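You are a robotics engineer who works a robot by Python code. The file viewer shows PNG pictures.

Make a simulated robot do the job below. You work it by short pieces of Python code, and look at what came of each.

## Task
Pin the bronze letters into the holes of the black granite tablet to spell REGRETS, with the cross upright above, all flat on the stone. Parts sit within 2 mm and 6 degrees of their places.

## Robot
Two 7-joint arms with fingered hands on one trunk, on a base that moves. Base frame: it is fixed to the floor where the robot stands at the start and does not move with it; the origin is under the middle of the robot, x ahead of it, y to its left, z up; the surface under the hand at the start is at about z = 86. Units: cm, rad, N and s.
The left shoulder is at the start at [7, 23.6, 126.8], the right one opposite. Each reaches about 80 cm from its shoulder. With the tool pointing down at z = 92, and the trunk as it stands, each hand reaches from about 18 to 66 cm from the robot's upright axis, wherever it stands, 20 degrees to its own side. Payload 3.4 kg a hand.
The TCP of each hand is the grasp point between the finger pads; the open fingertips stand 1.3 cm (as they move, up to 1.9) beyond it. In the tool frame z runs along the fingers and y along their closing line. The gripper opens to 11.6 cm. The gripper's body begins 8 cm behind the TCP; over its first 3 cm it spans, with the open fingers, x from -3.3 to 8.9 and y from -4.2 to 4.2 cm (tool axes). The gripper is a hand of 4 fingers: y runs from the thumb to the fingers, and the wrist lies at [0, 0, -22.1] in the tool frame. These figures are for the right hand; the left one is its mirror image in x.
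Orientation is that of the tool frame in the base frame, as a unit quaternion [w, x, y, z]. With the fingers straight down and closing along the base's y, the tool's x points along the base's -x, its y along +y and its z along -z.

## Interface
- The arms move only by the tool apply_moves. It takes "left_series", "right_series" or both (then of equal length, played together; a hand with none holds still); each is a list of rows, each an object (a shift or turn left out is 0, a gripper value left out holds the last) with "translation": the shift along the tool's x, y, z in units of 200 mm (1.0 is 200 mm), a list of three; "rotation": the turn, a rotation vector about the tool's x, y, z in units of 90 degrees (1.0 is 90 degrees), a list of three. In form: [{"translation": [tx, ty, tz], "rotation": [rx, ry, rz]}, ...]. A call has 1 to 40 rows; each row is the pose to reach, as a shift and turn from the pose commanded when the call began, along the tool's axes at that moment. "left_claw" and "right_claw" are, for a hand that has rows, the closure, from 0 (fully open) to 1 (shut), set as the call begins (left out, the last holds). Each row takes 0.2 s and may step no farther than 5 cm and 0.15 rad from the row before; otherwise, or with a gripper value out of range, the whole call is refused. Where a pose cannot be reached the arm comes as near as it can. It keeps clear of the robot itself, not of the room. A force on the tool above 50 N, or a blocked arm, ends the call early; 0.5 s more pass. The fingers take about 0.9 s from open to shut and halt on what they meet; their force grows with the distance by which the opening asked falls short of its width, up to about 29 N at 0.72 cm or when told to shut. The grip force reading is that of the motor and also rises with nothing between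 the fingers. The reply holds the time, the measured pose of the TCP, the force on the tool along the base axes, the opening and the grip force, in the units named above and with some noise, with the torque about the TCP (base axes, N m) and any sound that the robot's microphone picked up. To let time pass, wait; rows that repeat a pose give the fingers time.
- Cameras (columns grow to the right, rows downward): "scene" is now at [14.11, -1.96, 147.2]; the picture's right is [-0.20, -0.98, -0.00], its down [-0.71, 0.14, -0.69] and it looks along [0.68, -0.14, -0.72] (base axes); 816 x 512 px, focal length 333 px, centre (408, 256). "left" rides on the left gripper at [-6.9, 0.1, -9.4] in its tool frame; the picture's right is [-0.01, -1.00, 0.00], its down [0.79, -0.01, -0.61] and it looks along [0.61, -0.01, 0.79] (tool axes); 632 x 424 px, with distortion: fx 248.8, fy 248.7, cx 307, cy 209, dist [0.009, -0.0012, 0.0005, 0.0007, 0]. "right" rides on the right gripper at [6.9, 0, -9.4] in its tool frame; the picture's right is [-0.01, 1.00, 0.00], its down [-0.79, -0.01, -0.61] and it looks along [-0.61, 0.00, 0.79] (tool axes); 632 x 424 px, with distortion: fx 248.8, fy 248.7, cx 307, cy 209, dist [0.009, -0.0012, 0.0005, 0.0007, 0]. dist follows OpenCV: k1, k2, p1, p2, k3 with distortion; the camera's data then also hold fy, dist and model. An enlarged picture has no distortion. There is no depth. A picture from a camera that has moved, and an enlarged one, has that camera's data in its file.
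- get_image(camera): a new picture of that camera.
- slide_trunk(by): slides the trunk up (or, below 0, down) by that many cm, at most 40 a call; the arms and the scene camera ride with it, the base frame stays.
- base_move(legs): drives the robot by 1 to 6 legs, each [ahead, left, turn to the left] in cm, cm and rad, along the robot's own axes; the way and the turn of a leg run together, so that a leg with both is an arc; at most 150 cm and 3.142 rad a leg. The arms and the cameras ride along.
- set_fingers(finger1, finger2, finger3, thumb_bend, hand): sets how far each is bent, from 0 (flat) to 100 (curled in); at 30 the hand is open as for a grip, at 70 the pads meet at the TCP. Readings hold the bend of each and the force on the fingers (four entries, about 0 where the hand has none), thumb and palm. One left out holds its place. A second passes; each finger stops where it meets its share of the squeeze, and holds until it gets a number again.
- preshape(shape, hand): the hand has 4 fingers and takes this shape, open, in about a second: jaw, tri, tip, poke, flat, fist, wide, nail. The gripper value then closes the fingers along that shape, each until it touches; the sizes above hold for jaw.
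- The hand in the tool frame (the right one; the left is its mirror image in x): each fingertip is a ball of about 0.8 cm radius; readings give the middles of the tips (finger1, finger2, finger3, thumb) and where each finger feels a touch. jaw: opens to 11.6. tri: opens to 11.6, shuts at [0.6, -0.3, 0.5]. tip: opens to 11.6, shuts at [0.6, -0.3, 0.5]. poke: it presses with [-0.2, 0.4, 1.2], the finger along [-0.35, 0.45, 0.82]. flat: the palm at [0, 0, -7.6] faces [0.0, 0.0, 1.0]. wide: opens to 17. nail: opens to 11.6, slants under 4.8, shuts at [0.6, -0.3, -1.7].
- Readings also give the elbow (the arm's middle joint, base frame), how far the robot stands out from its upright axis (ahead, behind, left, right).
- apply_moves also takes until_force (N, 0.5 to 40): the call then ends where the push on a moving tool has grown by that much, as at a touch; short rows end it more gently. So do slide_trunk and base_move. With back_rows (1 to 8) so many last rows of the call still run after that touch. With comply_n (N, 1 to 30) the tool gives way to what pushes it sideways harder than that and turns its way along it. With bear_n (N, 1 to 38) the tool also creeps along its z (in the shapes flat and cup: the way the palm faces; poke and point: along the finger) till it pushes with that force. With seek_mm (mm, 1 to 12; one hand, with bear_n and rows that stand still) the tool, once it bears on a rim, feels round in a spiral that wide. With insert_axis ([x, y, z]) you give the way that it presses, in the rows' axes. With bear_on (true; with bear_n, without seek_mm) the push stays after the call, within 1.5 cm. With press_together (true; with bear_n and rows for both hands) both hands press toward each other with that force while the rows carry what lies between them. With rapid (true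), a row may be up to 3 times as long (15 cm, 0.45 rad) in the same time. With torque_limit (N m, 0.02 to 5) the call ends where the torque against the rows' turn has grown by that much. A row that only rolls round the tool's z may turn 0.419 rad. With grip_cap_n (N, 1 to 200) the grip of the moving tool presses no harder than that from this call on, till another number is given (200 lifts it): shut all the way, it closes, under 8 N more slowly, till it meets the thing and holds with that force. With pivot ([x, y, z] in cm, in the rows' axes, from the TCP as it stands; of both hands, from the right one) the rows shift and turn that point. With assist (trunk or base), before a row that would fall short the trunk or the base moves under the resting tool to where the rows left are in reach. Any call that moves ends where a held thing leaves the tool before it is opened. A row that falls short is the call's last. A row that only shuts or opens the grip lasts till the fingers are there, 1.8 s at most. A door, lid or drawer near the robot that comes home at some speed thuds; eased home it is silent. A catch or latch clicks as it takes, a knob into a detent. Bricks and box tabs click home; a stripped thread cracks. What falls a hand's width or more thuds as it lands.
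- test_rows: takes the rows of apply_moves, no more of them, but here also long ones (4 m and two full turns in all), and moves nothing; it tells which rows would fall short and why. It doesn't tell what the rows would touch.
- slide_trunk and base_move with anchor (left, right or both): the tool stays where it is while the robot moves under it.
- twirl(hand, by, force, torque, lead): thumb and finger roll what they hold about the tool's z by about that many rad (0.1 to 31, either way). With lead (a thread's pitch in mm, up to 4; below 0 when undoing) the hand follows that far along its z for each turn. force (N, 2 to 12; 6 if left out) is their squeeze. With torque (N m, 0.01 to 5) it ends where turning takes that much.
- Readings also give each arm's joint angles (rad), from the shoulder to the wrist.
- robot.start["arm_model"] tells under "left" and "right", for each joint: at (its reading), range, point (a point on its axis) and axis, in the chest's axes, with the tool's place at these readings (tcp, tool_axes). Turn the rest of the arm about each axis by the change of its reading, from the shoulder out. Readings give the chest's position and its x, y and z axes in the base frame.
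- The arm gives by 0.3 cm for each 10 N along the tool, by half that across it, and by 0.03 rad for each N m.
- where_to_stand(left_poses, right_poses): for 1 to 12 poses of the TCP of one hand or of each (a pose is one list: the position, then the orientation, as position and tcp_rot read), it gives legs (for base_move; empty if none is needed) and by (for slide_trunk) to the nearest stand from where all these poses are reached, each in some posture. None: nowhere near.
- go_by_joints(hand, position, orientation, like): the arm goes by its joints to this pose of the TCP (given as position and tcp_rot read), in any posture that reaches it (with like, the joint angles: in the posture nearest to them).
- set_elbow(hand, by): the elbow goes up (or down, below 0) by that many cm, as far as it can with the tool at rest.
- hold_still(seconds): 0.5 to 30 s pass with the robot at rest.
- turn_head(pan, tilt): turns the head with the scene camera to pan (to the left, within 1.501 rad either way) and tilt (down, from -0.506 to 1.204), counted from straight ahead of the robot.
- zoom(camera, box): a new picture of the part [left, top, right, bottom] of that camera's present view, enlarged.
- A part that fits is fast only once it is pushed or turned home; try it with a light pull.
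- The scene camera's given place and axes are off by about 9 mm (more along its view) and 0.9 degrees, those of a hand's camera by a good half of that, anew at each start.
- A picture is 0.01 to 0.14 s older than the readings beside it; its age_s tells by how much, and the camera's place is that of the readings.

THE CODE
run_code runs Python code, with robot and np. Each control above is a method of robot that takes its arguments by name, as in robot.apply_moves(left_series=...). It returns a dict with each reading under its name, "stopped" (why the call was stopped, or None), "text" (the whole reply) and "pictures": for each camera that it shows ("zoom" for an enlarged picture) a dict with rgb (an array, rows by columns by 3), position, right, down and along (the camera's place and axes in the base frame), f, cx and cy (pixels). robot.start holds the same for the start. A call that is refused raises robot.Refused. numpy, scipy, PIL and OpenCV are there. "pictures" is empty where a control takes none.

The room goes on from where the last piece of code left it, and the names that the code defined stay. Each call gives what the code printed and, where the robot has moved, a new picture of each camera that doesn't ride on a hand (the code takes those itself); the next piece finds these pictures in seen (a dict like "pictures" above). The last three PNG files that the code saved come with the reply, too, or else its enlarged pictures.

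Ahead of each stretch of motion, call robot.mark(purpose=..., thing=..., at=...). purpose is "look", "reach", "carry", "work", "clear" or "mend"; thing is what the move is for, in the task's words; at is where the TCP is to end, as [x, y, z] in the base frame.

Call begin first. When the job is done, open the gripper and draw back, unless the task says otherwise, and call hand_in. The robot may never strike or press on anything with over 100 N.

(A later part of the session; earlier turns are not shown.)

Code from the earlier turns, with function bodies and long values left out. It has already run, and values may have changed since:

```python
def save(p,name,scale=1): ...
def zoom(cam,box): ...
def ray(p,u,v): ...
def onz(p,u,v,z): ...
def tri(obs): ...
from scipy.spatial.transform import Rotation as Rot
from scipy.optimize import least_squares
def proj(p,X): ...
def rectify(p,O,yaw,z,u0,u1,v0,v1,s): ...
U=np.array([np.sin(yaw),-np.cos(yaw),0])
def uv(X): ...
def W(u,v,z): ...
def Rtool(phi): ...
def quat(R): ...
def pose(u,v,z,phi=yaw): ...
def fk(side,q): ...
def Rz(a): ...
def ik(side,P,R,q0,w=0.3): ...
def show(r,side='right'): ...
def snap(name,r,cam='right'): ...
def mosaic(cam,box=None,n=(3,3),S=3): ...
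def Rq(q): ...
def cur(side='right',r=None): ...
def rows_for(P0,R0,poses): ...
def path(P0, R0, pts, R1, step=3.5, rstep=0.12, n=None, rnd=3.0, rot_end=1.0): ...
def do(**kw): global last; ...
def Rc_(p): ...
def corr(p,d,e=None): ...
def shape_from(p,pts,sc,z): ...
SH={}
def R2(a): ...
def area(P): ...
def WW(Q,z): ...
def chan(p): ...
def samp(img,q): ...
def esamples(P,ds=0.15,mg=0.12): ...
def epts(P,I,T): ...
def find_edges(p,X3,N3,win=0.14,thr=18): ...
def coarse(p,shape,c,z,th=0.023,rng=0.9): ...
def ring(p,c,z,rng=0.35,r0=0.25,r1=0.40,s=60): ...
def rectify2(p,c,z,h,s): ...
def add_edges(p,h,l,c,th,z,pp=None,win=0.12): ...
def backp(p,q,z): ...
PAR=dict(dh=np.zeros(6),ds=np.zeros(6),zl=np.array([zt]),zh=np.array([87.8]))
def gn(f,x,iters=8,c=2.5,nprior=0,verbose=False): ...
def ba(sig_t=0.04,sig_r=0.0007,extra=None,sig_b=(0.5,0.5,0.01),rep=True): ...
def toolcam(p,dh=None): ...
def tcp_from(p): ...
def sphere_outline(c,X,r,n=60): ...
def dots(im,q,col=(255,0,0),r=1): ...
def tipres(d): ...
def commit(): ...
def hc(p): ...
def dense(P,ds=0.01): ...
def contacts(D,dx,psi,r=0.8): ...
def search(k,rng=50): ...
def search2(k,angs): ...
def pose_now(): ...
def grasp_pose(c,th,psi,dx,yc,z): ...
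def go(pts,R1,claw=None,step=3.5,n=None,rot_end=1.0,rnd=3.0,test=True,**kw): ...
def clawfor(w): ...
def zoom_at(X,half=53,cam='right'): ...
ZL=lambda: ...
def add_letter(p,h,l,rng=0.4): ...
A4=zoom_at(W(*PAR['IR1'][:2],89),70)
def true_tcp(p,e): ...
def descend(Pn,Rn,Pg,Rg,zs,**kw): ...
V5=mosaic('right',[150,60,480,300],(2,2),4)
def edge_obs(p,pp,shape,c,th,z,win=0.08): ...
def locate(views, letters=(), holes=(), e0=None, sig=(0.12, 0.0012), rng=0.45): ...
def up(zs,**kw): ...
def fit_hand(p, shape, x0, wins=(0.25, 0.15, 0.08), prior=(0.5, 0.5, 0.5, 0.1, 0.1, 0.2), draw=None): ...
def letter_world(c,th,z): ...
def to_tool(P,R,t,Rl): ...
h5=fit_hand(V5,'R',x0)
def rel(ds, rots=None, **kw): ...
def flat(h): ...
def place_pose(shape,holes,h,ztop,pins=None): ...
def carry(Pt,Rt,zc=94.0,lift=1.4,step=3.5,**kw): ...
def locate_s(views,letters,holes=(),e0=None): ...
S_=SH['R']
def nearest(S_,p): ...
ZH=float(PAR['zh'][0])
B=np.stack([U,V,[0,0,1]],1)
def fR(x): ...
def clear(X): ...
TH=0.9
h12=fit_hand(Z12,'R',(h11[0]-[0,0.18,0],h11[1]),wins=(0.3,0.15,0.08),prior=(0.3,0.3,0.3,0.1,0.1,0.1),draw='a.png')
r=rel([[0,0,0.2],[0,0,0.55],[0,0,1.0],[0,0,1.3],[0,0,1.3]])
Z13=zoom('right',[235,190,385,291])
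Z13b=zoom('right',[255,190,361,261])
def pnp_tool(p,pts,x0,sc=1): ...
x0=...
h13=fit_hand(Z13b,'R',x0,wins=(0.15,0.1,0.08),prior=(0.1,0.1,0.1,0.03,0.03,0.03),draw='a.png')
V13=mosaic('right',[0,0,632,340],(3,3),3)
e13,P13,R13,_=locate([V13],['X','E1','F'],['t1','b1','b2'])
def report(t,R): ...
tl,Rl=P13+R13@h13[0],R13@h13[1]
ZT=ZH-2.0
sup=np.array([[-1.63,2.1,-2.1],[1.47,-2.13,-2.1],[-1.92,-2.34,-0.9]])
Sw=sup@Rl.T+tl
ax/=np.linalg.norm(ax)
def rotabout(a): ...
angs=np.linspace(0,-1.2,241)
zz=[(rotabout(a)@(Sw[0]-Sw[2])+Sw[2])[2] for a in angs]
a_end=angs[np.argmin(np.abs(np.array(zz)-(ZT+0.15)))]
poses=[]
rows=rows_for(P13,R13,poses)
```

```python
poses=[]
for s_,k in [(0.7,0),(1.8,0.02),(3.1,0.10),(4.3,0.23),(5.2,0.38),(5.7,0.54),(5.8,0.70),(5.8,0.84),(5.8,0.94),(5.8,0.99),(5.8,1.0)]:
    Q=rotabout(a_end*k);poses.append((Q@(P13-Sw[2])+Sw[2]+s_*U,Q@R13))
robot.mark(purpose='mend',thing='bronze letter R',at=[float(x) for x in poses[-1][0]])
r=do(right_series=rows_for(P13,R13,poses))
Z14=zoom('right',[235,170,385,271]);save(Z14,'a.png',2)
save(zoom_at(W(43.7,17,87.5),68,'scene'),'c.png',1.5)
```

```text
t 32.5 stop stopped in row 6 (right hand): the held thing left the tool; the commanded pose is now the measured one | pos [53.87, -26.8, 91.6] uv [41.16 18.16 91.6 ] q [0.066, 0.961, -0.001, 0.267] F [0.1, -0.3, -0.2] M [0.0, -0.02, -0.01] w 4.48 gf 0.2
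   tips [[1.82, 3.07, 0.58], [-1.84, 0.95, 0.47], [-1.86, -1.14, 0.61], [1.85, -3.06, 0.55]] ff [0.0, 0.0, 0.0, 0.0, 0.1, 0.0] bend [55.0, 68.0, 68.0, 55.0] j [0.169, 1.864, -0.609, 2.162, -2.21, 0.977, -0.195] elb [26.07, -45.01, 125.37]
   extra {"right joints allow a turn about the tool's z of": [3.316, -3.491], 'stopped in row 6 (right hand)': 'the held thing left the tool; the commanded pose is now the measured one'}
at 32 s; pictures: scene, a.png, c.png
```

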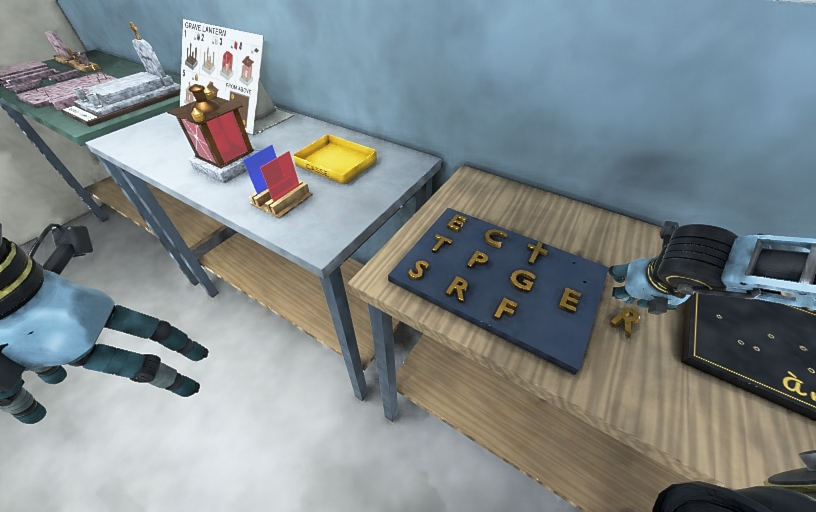

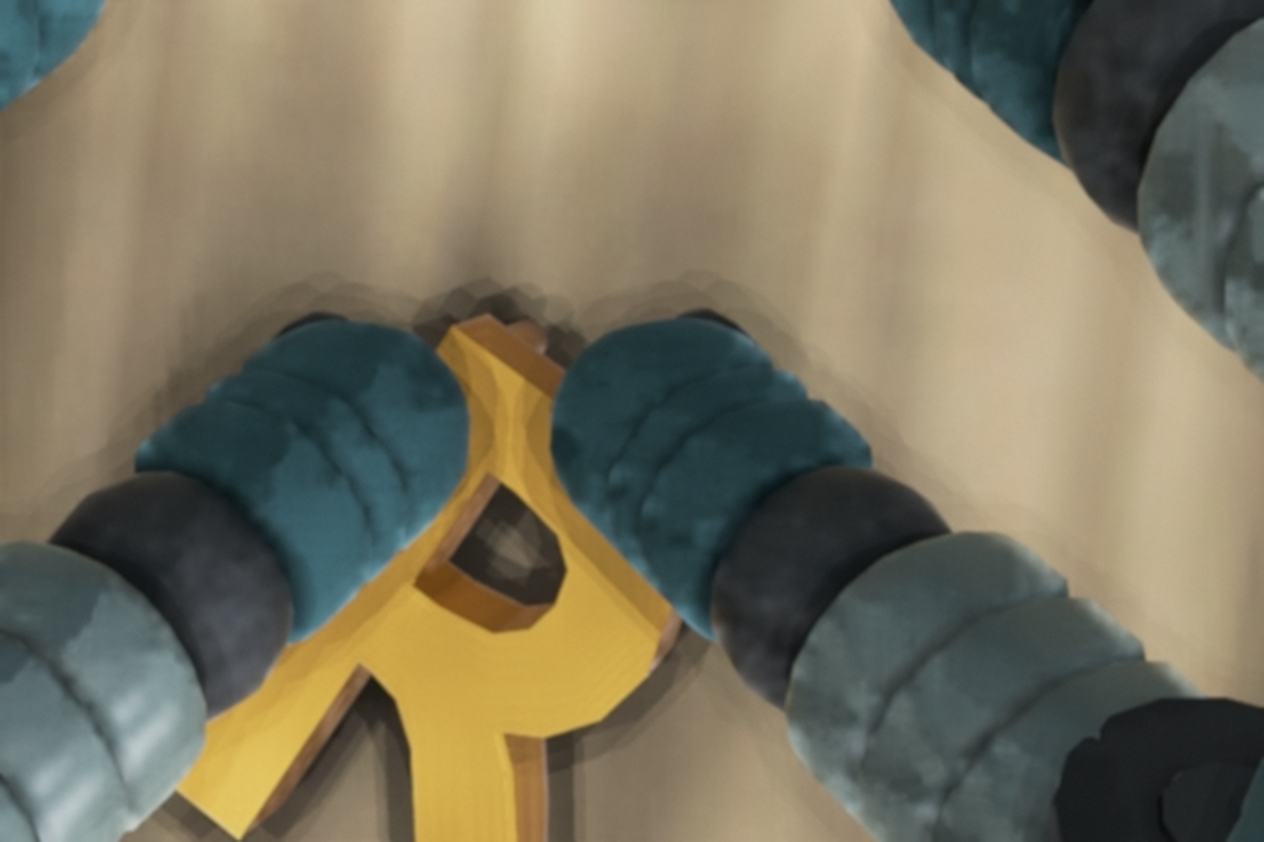

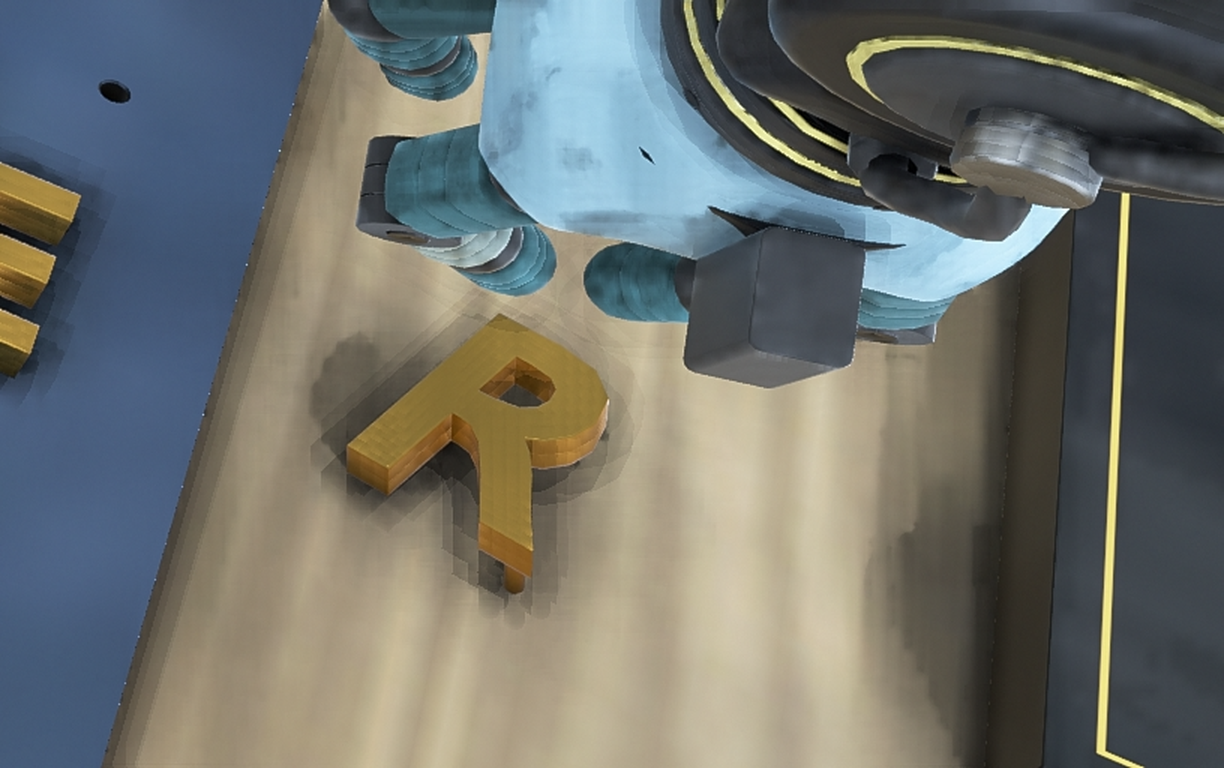

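```python
SD2=zoom_at(W(43.7,17,87.5),68,'scene');SDw2=mosaic('scene',[370,190,816,420],(3,2),4)
eS2=locate_s([SDw2],['E1','X','R2','F','T','E2'],['t1','b1','b2','t2'])
cS2=corr(SD2,PAR['ds'],eS2)
pts=[((-1.92,2.4),(499,314)),((-1.92,-2.34),(346,443)),((-0.99,-2.34),(387,466)),((0.82,-2.34),(479,521)),((1.92,-2.34),(534,549)),((-1.0,-0.38),(455,414)),((0.28,-0.1),(527,437))]
Xl=np.array([np.r_[nearest(S_,np.array(a)),0] for a,b in pts]);ql=np.array([b for a,b in pts])/1.5
def f(x):
    R=Rot.from_rotvec(x[3:]).as_matrix();return np.r_[(proj(cS2,Xl@R.T+x[:3])-ql).ravel(),((sup@R.T+x[:3])[:,2]-ZT)/0.03]
t0_,R0l=letter_world((42.5,14),-0.6,88)
s=least_squares(f,np.r_[t0_,Rot.from_matrix(R0l).as_rotvec()]);print(s.fun.round(1));tR,RR=s.x[:3],Rot.from_rotvec(s.x[3:]).as_matrix();report(tR,RR)
# centre of mass of the R with its counter
c=toolcam(V5);t,R=h5
ca=corr(A4,PAR['dh'],PAR['eh4'])
inner=(backp(ca,np.array([(457,203),(510,200),(573,208),(611,236),(624,275),(620,317),(590,349),(519,365),(477,367)])/2,ZL())-PAR['IR1'][:2])@R2(PAR['IR1'][2])
def cen(P):
    x,y=P.T;x1,y1=np.roll(x,-1),np.roll(y,-1);cr=x*y1-x1*y;A=cr.sum()/2
    return abs(A),np.array([((x+x1)*cr).sum(),((y+y1)*cr).sum()])/(6*A)
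A1,c1=cen(SH['R']);A2,c2=cen(inner);COM=dict(R=(A1*c1-A2*c2)/(A1-A2));print(A1-A2,COM)
D=dense(SH['R'])
for rr_ in(0.8,0.6):
    ys=np.linspace(-0.8,0.8,161);xs=[np.max((D[:,0]+np.sqrt(np.clip(rr_**2-(D[:,1]-y)**2,0,None)))[np.abs(D[:,1]-y)<rr_]) for y in ys];print(rr_,'notch',min(xs),ys[np.argmin(xs)])
```

```text
locate [('E1', 204), ('X', 196), ('R2', 157), ('F', 166), ('T', 159), ('E2', 204)] ['t1', 'b1', 'b2', 't2'] e [ 0.121 -0.025 -0.    -0.    -0.    -0.001] rms 0.26 tcp [ 21.754 -27.412 130.914] sd [0.016 0.019 0.023]
[ 1.1 -1.5  0.   0.7  1.5  1.9 -0.8 -1.5 -0.4  0.7 -0.7 -1.2 -0.7  0.7 -1.2  0.4  0.7]
origin [41.971 14.303 88.158] axes [[0.844, -0.436, 0.311], [0.384, 0.897, 0.217], [-0.374, -0.064, 0.925]]
pin1 [42.187 17.033 86.164]; pin2 [43.18  11.884 86.21 ]; footL [39.776 13.094 86.215]; footR [40.57  12.684 86.507]; TL [41.264 17.3   88.078]; leg [43.035 11.409 87.416]; 
10.101220643251327 {'R': array([-0.492,  0.066])}
0.8 notch 1.4035735605395527 -0.13
0.6 notch 1.1566798884118725 -0.13
at 32 s; pictures: 241_zoom.png, 242_zoom.png, 243_zoom.png
```

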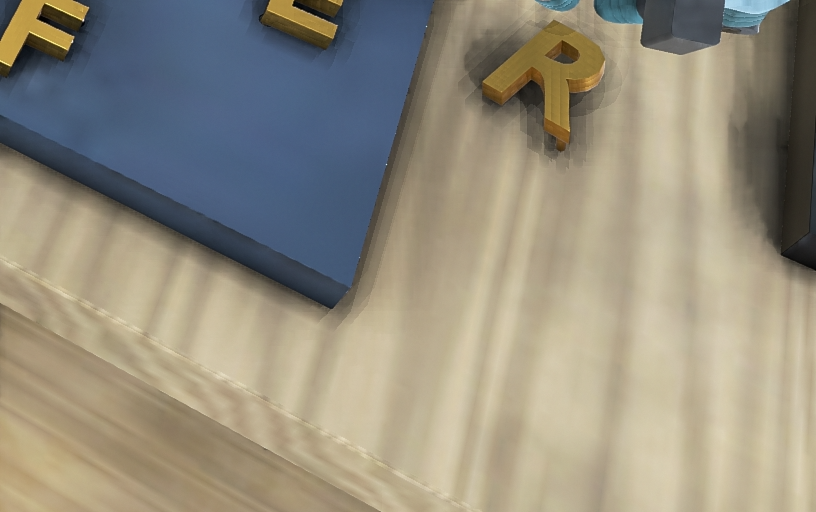

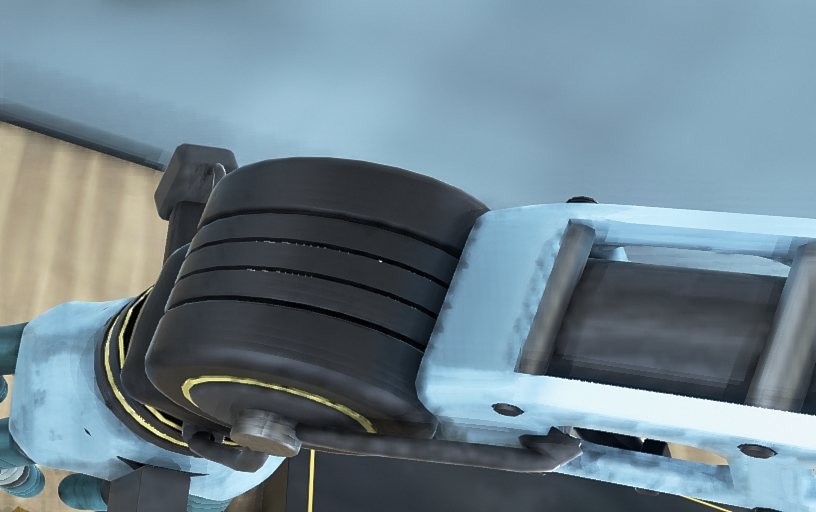

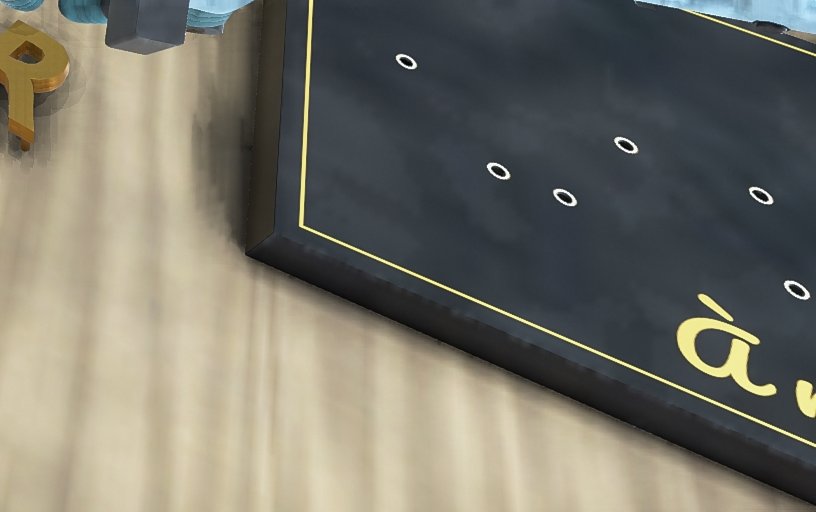

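```python
def pinch_frame(a_deg):
    a=np.radians(a_deg);yt=np.array([np.cos(a),-np.sin(a),0]);z=np.array([0,0,-1.]);return np.stack([np.cross(yt,z),yt,z],1)
Rtl=pinch_frame(8.0);mid=np.array([-0.6,0.123,-0.27])
def gp(t,R,Rtl,mid,xo=1.9,zo=0.5): return R@(mid+xo*Rtl[:,0]-zo*Rtl[:,2])+t,R@Rtl
Pg,Rg=gp(tR,RR,Rtl,mid);pre=Pg-2.6*Rg[:,2]
print(uv(Pg),uv(pre),[(Pg+Rg@np.array([-1.9,y,0.5]))[2]-ZT for y in(-2.5,-1.9)])
robot.mark(purpose='mend',thing='bronze letter R',at=[float(x) for x in Pg])
P0,R0=pose_now()
r=go([(P0+pre)/2+[0,0,0.9],pre],Rg,claw=clawfor(3.35),step=2.5)
V15=mosaic('right',[0,0,632,340],(3,3),3);Z15=zoom('right',[235,150,385,251])
e15,P15,R15,_=locate([V15],['X','E1'],['t1','b1','b2'])
x0=to_tool(P15,R15,tR,RR);print(x0[0])
h15=fit_hand(Z15,'R',x0,wins=(0.25,0.12,0.08),prior=(0.2,0.2,0.15,0.03,0.03,0.1),draw='a.png');save(V15,'b.png',0.7)
```

```text
[42.372 16.234 88.701] [41.399 16.069 91.107] [np.float64(0.8550484573512307), np.float64(1.0218328221699693)]
t 34.9 stop None | pos [51.83, -26.55, 91.08] uv [41.35 16.11 91.08] q [0.182, 0.903, -0.383, 0.065] F [0.7, -0.4, -0.1] M [0.0, -0.01, 0.01] w 3.4 gf 0.1
   tips [[1.93, 2.52, 0.5], [-1.87, 2.45, 0.4], [-1.85, -2.51, 0.45], [1.94, -2.48, 0.52]] ff [0.0, 0.1, 0.1, 0.0, 0.1, 0.0] bend [58.0, 58.0, 58.0, 58.0] j [0.545, 1.196, -0.552, 1.73, -2.122, 1.955, 0.066] elb [30.85, -40.21, 110.39]
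   extra {"right joints allow a turn about the tool's z of": [2.967, -3.142]}
   cam-tcp uv [41.5   16.052 91.111] err [ 0.101 -0.016  0.004] rot err [-0.06  0.23 -0.15]
locate [('E1', 54)] [] e [ 0.013  0.117  0.118  0.     0.    -0.   ] rms 0.23 tcp [41.38  16.038 91.229] sd [0.047 0.062 0.074]
[-1.926  0.566  2.96 ]
in hand R n 228 med err 0.003 t [-1.949  0.549  3.092] normal tilt [-0.25  1.61] yaw 81.42 sd [0.017 0.004 0.026 0.005 0.003 0.002]
at 35 s; pictures: scene, a.png, b.png
```

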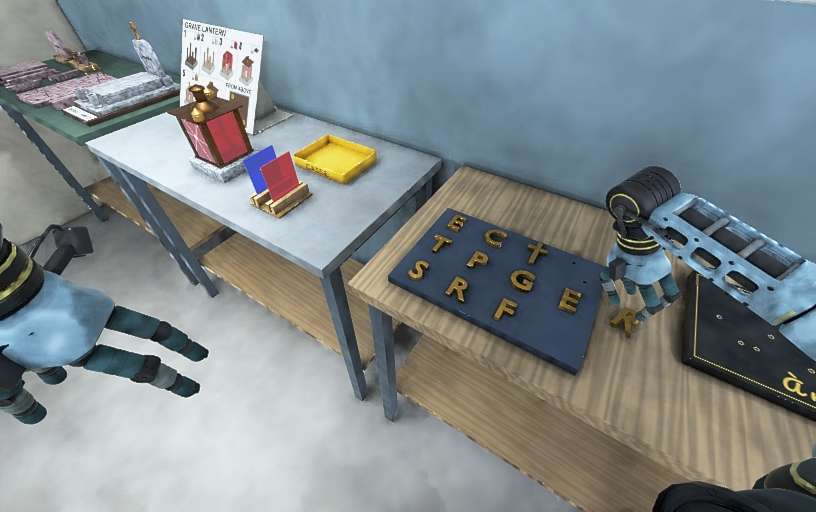

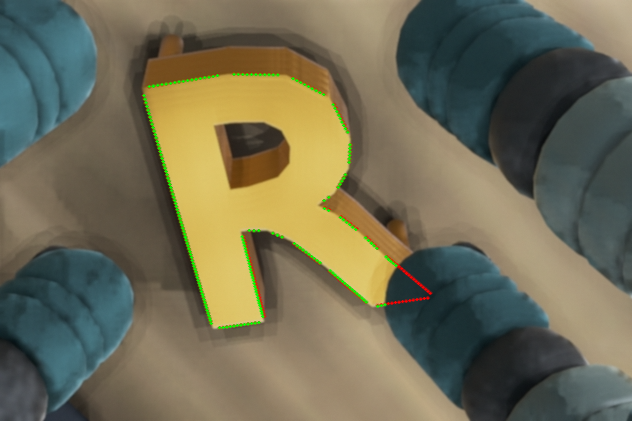

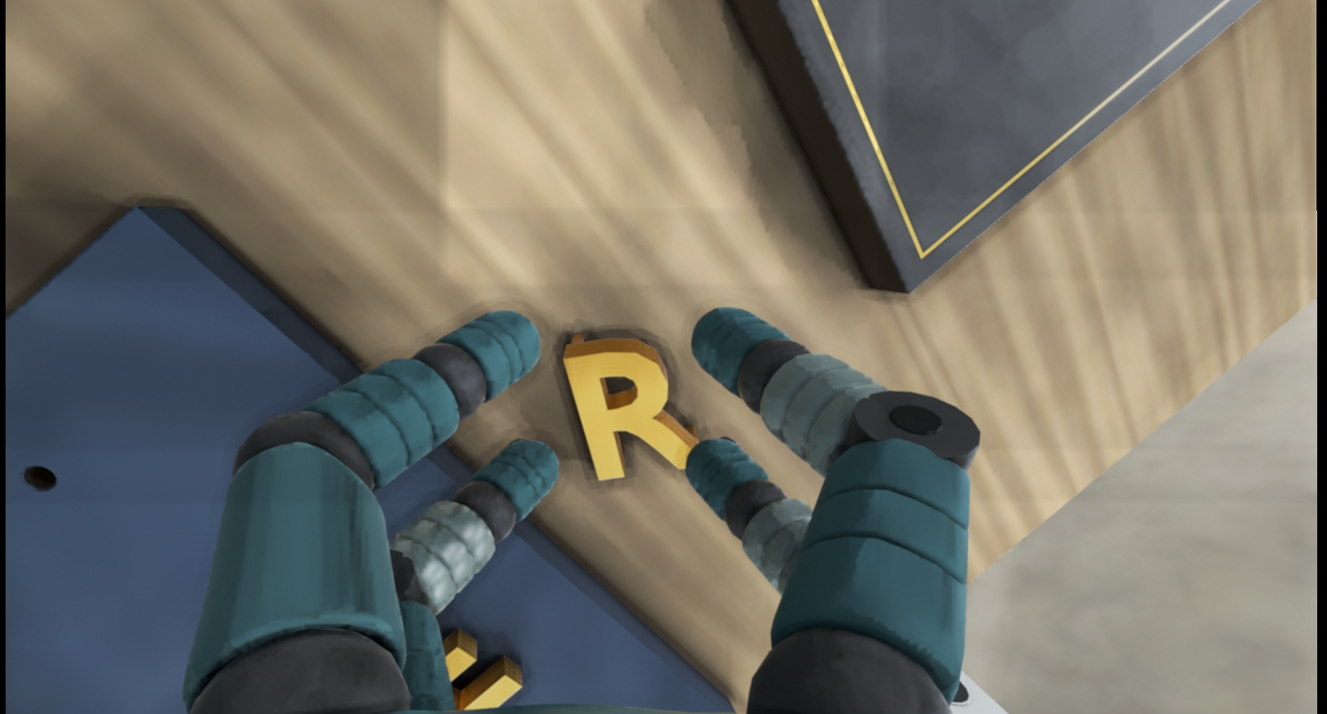

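```python
tR2,RR2=P15+R15@h15[0],R15@h15[1];report(tR2,RR2)
Pg,Rg=gp(tR2,RR2,Rtl,mid)
Pg=RR2@mid+tR2+R15@np.array([1.9,0,-0.5]);Rg=R15
poses=[(Pg-d*Rg[:,2],Rg) for d in(2.5,2.0,1.5,1.05,0.7,0.45,0.27,0.15,0.06,0,0)]
rows=rows_for(P15,R15,poses);print(robot.test_rows(right_series=rows)['text'][:200])
r=do(right_series=rows,until_force=3)
Z16=zoom('right',[235,170,385,271])
x0=to_tool(Pg,Rg,tR2,RR2)
h16=fit_hand(Z16,'R',x0,wins=(0.25,0.12,0.08),prior=(0.2,0.2,0.2,0.03,0.03,0.1),draw='a.png');print(x0[0])
for i in(1,2): print('tip in letter frame',h16[1].T@(np.array(r['right_fingertips'][i])-h16[0]))
```

```text
origin [41.997 14.302 88.026] axes [[0.856, -0.427, 0.291], [0.375, 0.901, 0.219], [-0.356, -0.078, 0.931]]
pin1 [42.135 17.054 86.056]; pin2 [43.205 11.92  86.032]; footL [39.784 13.079 86.111]; footR [40.589 12.678 86.385]; TL [41.243 17.288 87.99 ]; leg [43.089 11.432 87.235]; 
every row is in reach
right fingertips at the last pose, as now bent (base frame): [[51.4, -30.7, 89.2], [48.7, -28.1, 88.3], [52.3, -24.9, 86.8], [54.9, -27.4, 87.8]]
t 37.8 stop stopped in row 11 (right hand): the force on the tool changed by as much as was asked; the commanded pose now lies on the row's line, as far along as the tool got | pos [51.76, -27.65, 88.5] uv [42.44 16.28 88.5 ] q [0.181, 0.904, -0.381, 0.065] F [-0.1, 0.0, 1.4] M [0.08, 0.02, -0.02] w 3.37 gf 0.1
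   tips [[1.93, 2.52, 0.5], [-1.87, 2.45, 0.4], [-2.0, -2.44, 0.48], [1.94, -2.48, 0.52]] ff [0.1, 0.0, 2.0, 0.2, 0.0, 0.0] bend [58.0, 58.0, 59.0, 58.0] j [0.529, 1.232, -0.621, 1.709, -2.107, 1.854, 0.073] elb [30.75, -40.58, 111.34]
   extra {'right_touch': [None, None, [-2.3, -2.59, 1.34], None], "right joints allow a turn about the tool's z of": [2.967, -3.142], 'stopped in row 11 (right hand)': "the force on the tool changed by as much as was asked; the commanded pose now lies on the row's line, as far along as the tool got"}
in hand R n 247 med err 0.005 t [-1.956  0.647  0.385] normal tilt [-0.23  1.15] yaw 81.39 sd [0.016 0.003 0.018 0.003 0.003 0.002]
[-1.933  0.619  0.247]
tip in letter frame [ 1.796 -0.185  0.021]
tip in letter frame [-3.056  0.417 -0.156]
at 38 s; pictures: scene, a.png
```

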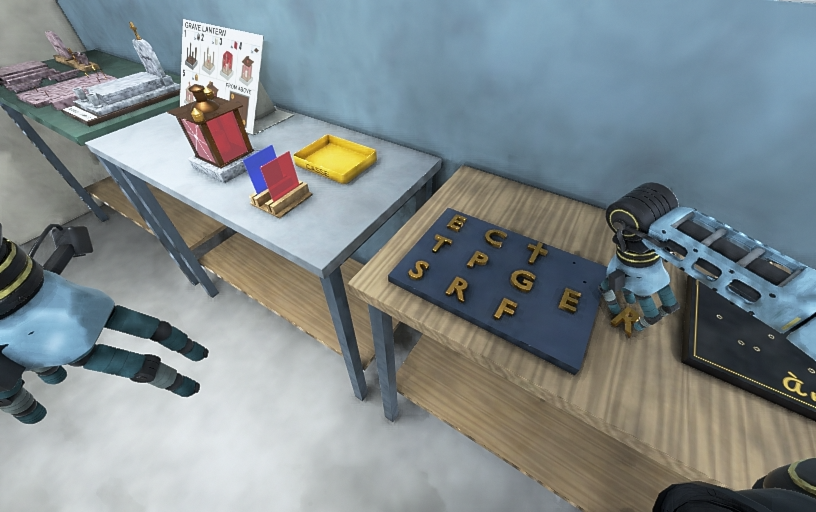

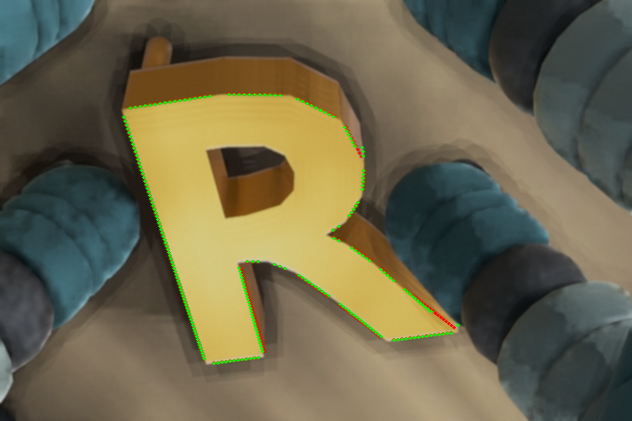

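```python
def about(pt,w,ks,d=(0,0,0),**kw):
    rows=[]
    for k in ks:
        Q=Rot.from_rotvec(np.array(w)*k).as_matrix();t=np.array(pt)-Q@np.array(pt)+np.array(d)*k
        rows.append(dict(translation=[float(x) for x in t/20],rotation=[float(x) for x in np.array(w)*k/(np.pi/2)]))
    return do(right_series=rows,**kw)
r=about([-1.9,-2.5,0.9],[0.075,0,0],[0.4,0.85,1.0],d=[0.03,0,0])
last=r=robot.set_fingers(finger2=80,finger3=80,hand='right');show(r)
Z17=zoom('right',[235,170,385,271])
Q=Rot.from_rotvec([-0.075,0,0]).as_matrix();pt=np.array([-1.9,-2.5,0.9])
h17=fit_hand(Z17,'R',(Q@(h16[0]-pt)+pt,Q@h16[1]),wins=(0.3,0.15,0.08),prior=(0.3,0.3,0.3,0.1,0.1,0.1),draw='a.png')
def tips_in(h,r,idx=(0,1,2,3)):
    for i in idx: print('tip',i,'in letter frame',(h[1].T@(np.array(r['right_fingertips'][i])-h[0])).round(2))
tips_in(h17,r,(1,2))
```

```text
t 38.8 stop None | pos [51.78, -27.61, 88.41] uv [42.4  16.29 88.41] q [0.148, 0.909, -0.381, 0.078] F [0.8, 0.0, 2.7] M [0.07, -0.02, -0.01] w 3.4 gf 0.0
   tips [[1.93, 2.52, 0.5], [-1.87, 2.45, 0.4], [-1.84, -2.55, 0.5], [1.94, -2.48, 0.52]] ff [0.0, 0.0, 2.5, 0.0, 0.1, 0.1] bend [58.0, 58.0, 58.0, 58.0] j [0.461, 1.311, -0.592, 1.773, -2.061, 1.745, 0.099] elb [29.5, -42.13, 112.15]
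   extra {'right_touch': [None, None, [-2.31, -2.78, 1.4], None], "right joints allow a turn about the tool's z of": [3.142, -3.142]}
t 39.7 stop None | pos [51.73, -27.64, 88.65] uv [42.44 16.25 88.65] q [0.147, 0.909, -0.382, 0.079] F [0.3, -0.3, 4.3] M [0.16, -0.03, 0.03] w 3.55 gf 7.7
   tips [[1.93, 2.52, 0.5], [-1.91, 1.42, 0.36], [-1.83, -2.41, 0.52], [1.94, -2.48, 0.52]] ff [0.1, 4.7, 10.5, 0.0, 0.0, 0.1] bend [58.0, 67.0, 58.0, 58.0] j [0.461, 1.312, -0.59, 1.773, -2.058, 1.744, 0.099] elb [29.5, -42.13, 112.15]
   extra {'left_mean force': [0.03, -0.29, 0.28], 'right_mean force': [0.66, -0.03, 3.22], 'right_touch': [None, [-1.75, 0.77, 0.27], [-2.07, -2.26, 1.13], None]}
in hand R n 77 med err 0.013 t [-0.753  0.7   -1.351] normal tilt [-9.49 -0.17] yaw 86.97 sd [0.087 0.026 0.103 0.006 0.009 0.006]
tip 1 in letter frame [ 0.64 -1.46 -1.5 ]
tip 2 in letter frame [-3.18 -1.2  -1.66]
at 40 s; pictures: scene, a.png
```

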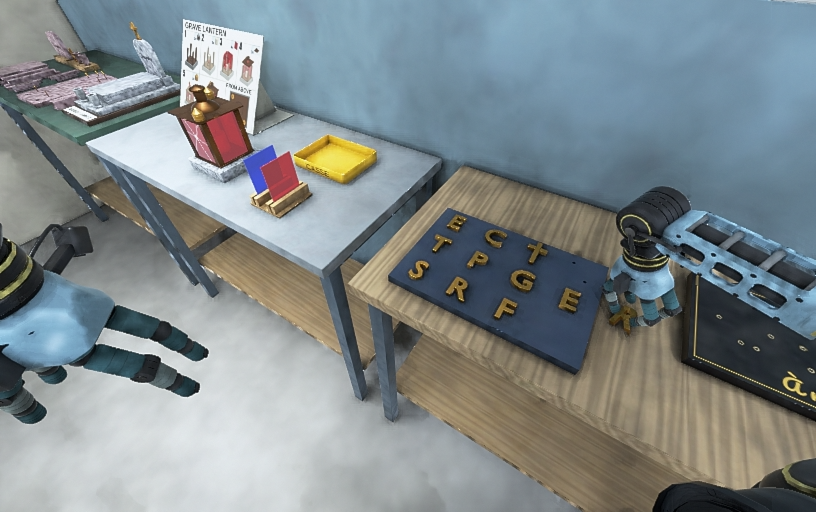

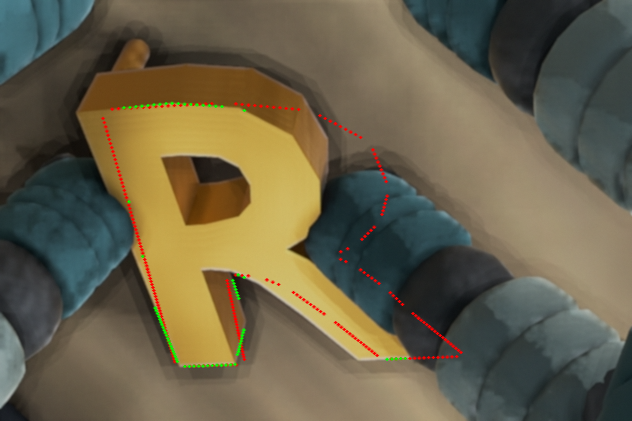

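```python
x0=pnp_tool(Z17,[((-1.92,2.4),(76,112)),((-1.92,2.4,-0.9),(97,72)),((-1.92,-2.34),(179,365)),((-0.99,-2.34),(237,363)),((0.82,-2.34),(357,360)),((-1.0,-0.38),(202,268)),((0.28,-0.1),(287,248)),((0.77,1.75),(292,136))],h16)
h17=fit_hand(Z17,'R',x0,wins=(0.15,0.1,0.08),prior=(0.2,0.2,0.2,0.05,0.05,0.05),draw='a.png');print(x0[0]);tips_in(h17,r,(1,2))
save(zoom('right',[245,180,351,251]),'b.png',2)
save(zoom_at(W(42,14.5,88),68,'scene'),'c.png',1.5)
```

```text
[-0.6 -0.4  0.   0.3  0.4 -0.4  0.5  0.3 -1.  -0.3  0.2  0.3 -0.   0.7  0.5 -0.4]
in hand R n 194 med err 0.004 t [-1.925  0.127  0.092] normal tilt [-1.32 -7.38] yaw 79.22 sd [0.02  0.006 0.025 0.003 0.003 0.002]
[-1.957  0.109  0.142]
tip 1 in letter frame [ 1.23 -0.23 -0.43]
tip 2 in letter frame [-2.51  0.57 -0.1 ]
at 40 s; pictures: a.png, b.png, c.png
```

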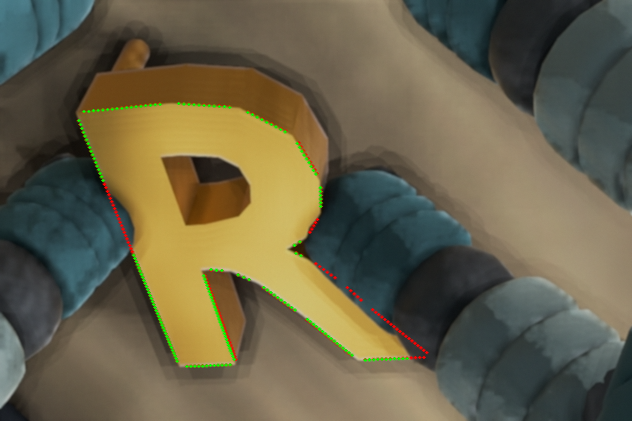

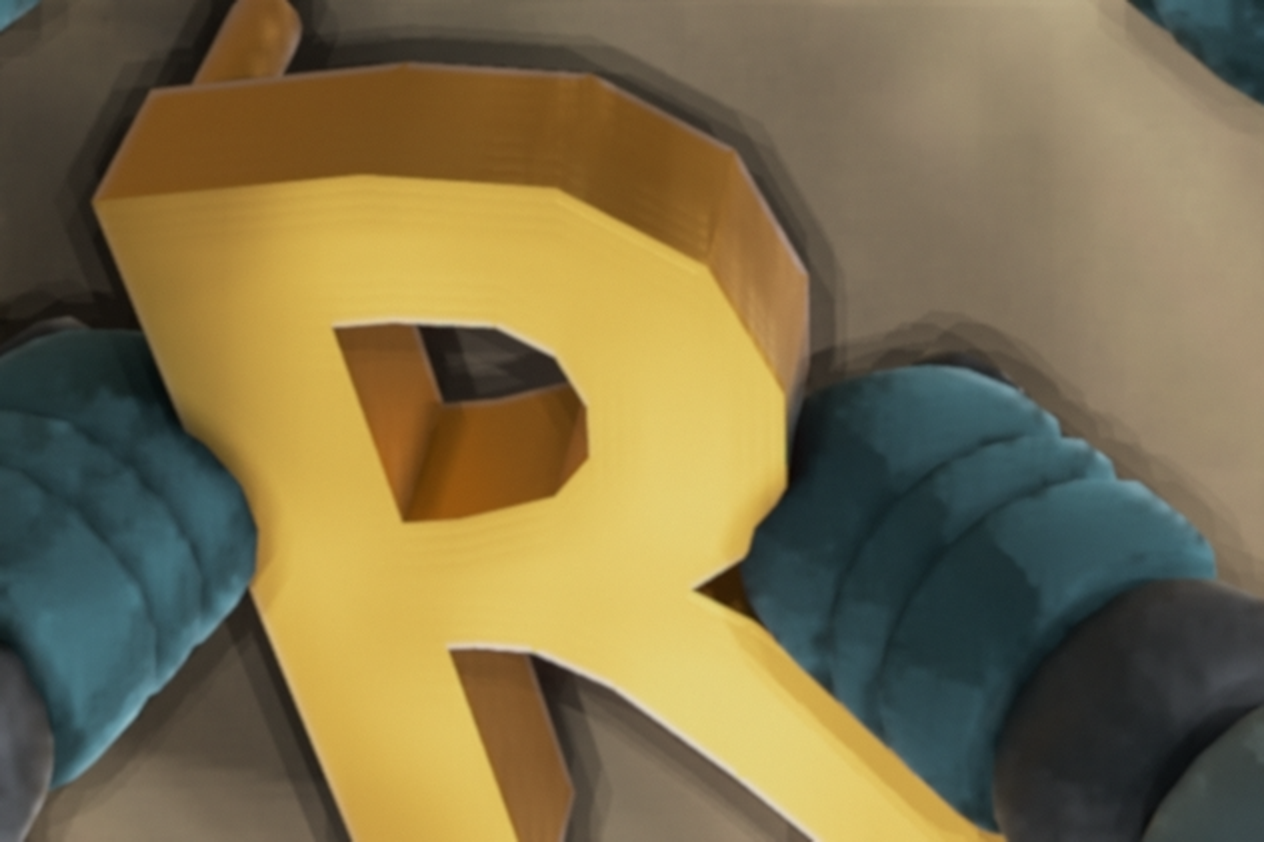

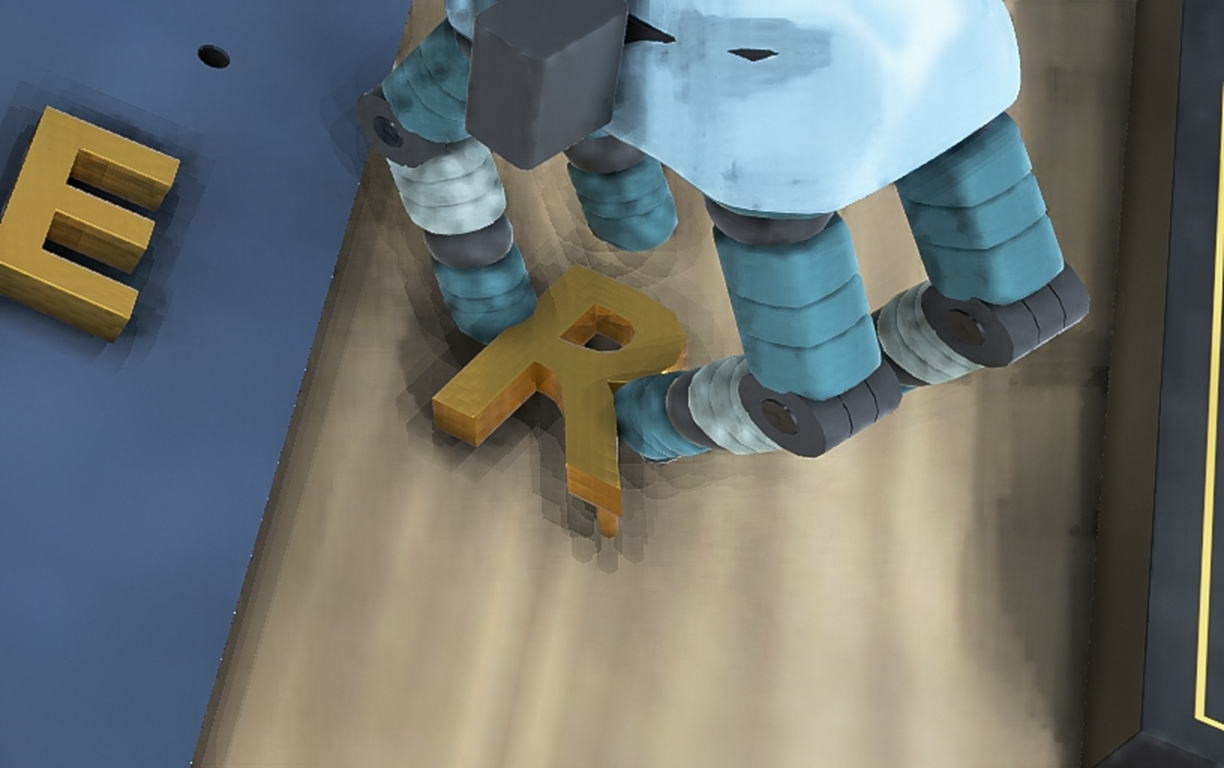

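```python
robot.mark(purpose='carry',thing='bronze letter R',at=[float(x) for x in W(57,23.6,90)])
r=rel([[0,0,0.25],[0,0,0.65],[0,0,1.0],[0,0,1.2]])
Z18=zoom('right',[235,170,385,271]);save(Z18,'b.png',2)
h18=fit_hand(Z18,'R',(h17[0]+[0,0.2,0],h17[1]),wins=(0.3,0.2,0.12,0.08),prior=(0.3,0.3,0.3,0.1,0.1,0.1),draw='a.png');tips_in(h18,r,(1,2))
```

```text
t 40.9 stop None | pos [51.88, -27.57, 89.71] uv [42.34 16.38 89.71] q [0.149, 0.909, -0.38, 0.079] F [0.4, 0.6, -0.9] M [0.03, 0.05, 0.01] w 3.55 gf 3.3
   tips [[1.93, 2.52, 0.5], [-1.9, 1.3, 0.22], [-1.82, -2.62, 0.77], [1.94, -2.48, 0.52]] ff [0.1, 3.3, 3.4, 0.0, 0.0, 0.0] bend [58.0, 68.0, 57.0, 58.0] j [0.476, 1.321, -0.581, 1.785, -2.046, 1.772, 0.098] elb [29.77, -42.41, 112.61]
   extra {'right_touch': [None, [-1.72, 0.73, 0.32], [-1.7, -2.04, 0.62], None], "right joints allow a turn about the tool's z of": [2.967, -3.142]}
in hand R n 197 med err 0.005 t [-1.946 -0.041  0.118] normal tilt [ -3.52 -10.11] yaw 79.38 sd [0.02  0.006 0.024 0.003 0.003 0.002]
tip 1 in letter frame [ 1.29 -0.21 -0.34]
tip 2 in letter frame [-2.59  0.59 -0.19]
at 41 s; pictures: scene, b.png, a.png
```

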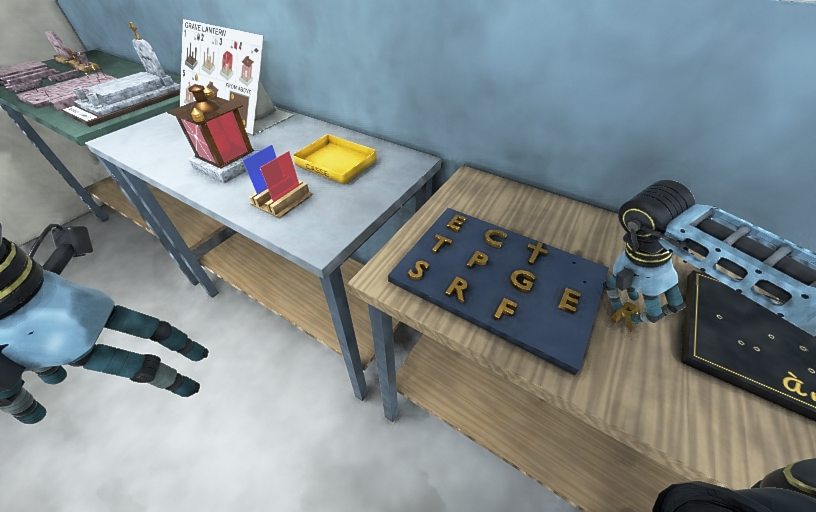

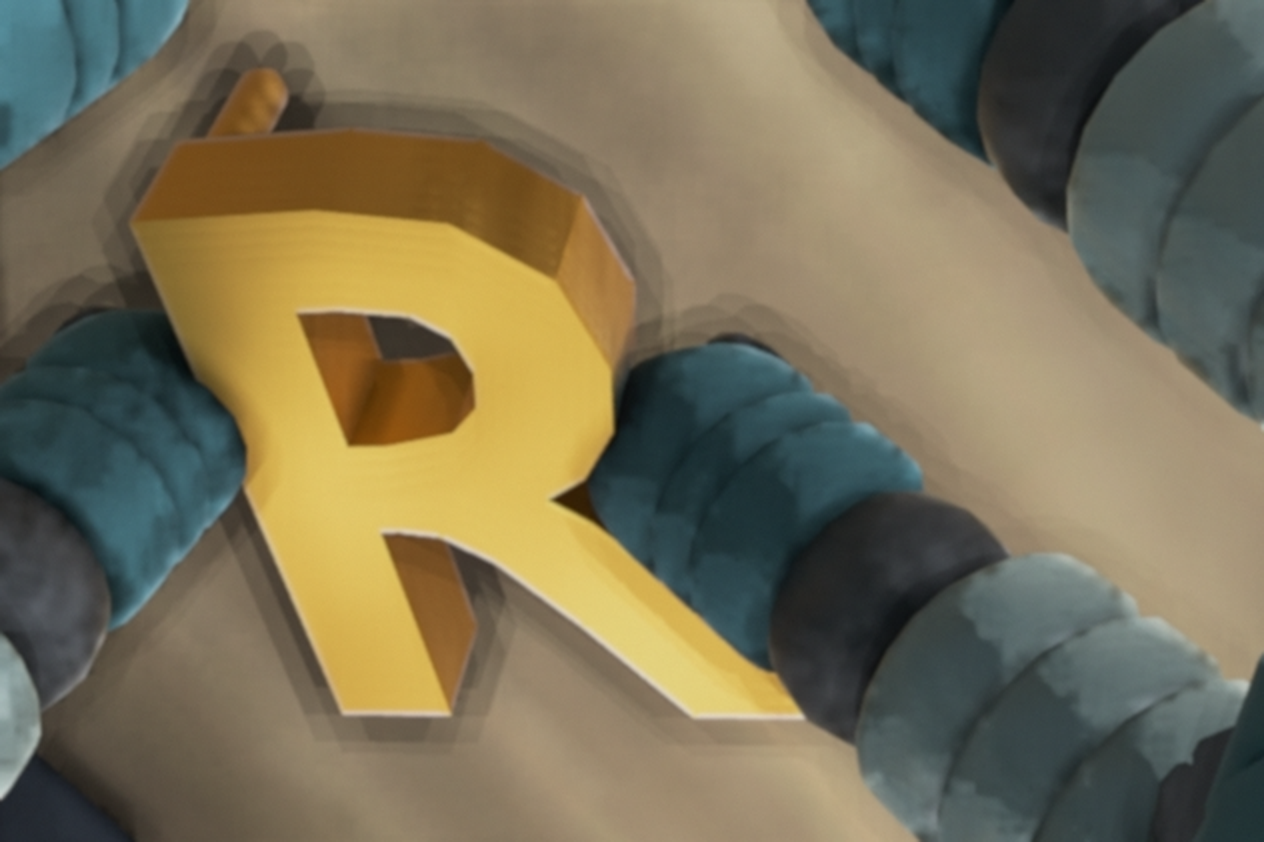

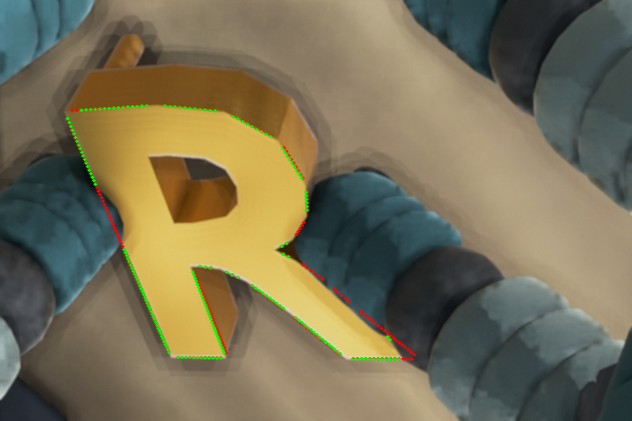

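```python
last=r=robot.set_fingers(finger3=80,hand='right');show(r)
Z19=zoom('right',[235,170,385,271]);save(Z19,'b.png',2)
def track(p,shape,h,r=None,rp=None,idx=(1,2),draw='a.png'):
    best=None;c=toolcam(p);g=chan(p)
    P=SH[shape];I,T=esamples(P,ds=0.12);X,N=epts(P,I,T);X=np.c_[X,np.zeros(len(X))];N=np.c_[N,np.zeros(len(N))]
    def score(t,R):
        return np.nanmean(np.clip(samp(g,proj(c,(X-0.08*N)@R.T+t))-samp(g,proj(c,(X+0.08*N)@R.T+t)),-40,70))
    best=(-1e9,None)
    for dy in np.arange(-0.8,0.81,0.1):
        for dx in np.arange(-0.6,0.61,0.1):
            for a in np.radians([-6,-3,0,3,6]):
                t=h[0]+[dx,dy,0];R=Rot.from_rotvec([0,0,a]).as_matrix()@h[1];s_=score(t,R)
                if s_>best[0]: best=(s_,(t,R))
    hh=fit_hand(p,shape,best[1],wins=(0.2,0.12,0.08,0.08),prior=(0.3,0.3,0.3,0.1,0.1,0.1),draw=draw)
    if r: tips_in(hh,r,idx)
    return hh
h19=track(Z19,'R',h18,r,idx=(0,1,2,3))
```

```text
t 41.7 stop None | pos [51.89, -27.56, 89.7] uv [42.32 16.39 89.7 ] q [0.149, 0.909, -0.38, 0.079] F [0.1, 0.3, -0.6] M [0.01, -0.04, 0.01] w 3.55 gf 4.4
   tips [[1.93, 2.52, 0.5], [-1.94, 1.25, 0.33], [-1.93, -2.55, 0.79], [1.94, -2.48, 0.52]] ff [0.0, 4.0, 4.4, 0.0, 0.0, 0.1] bend [58.0, 67.0, 58.0, 58.0] j [0.476, 1.319, -0.581, 1.785, -2.046, 1.772, 0.096] elb [29.68, -42.32, 112.51]
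   extra {'left_mean force': [-0.06, 0.0, -0.2], 'right_mean force': [-0.16, -0.3, -0.7], 'right_touch': [None, [-1.77, 0.72, 0.39], [-1.77, -1.95, 0.76], None]}
in hand R n 193 med err 0.005 t [-1.937  0.018  0.157] normal tilt [ -3.54 -10.85] yaw 79.42 sd [0.02  0.006 0.025 0.003 0.003 0.002]
tip 0 in letter frame [ 3.04  3.32 -1.05]
tip 1 in letter frame [ 1.15 -0.24 -0.4 ]
tip 2 in letter frame [-2.6   0.48 -0.13]
tip 3 in letter frame [-1.78  4.27 -0.12]
at 42 s; pictures: scene, b.png, a.png
```

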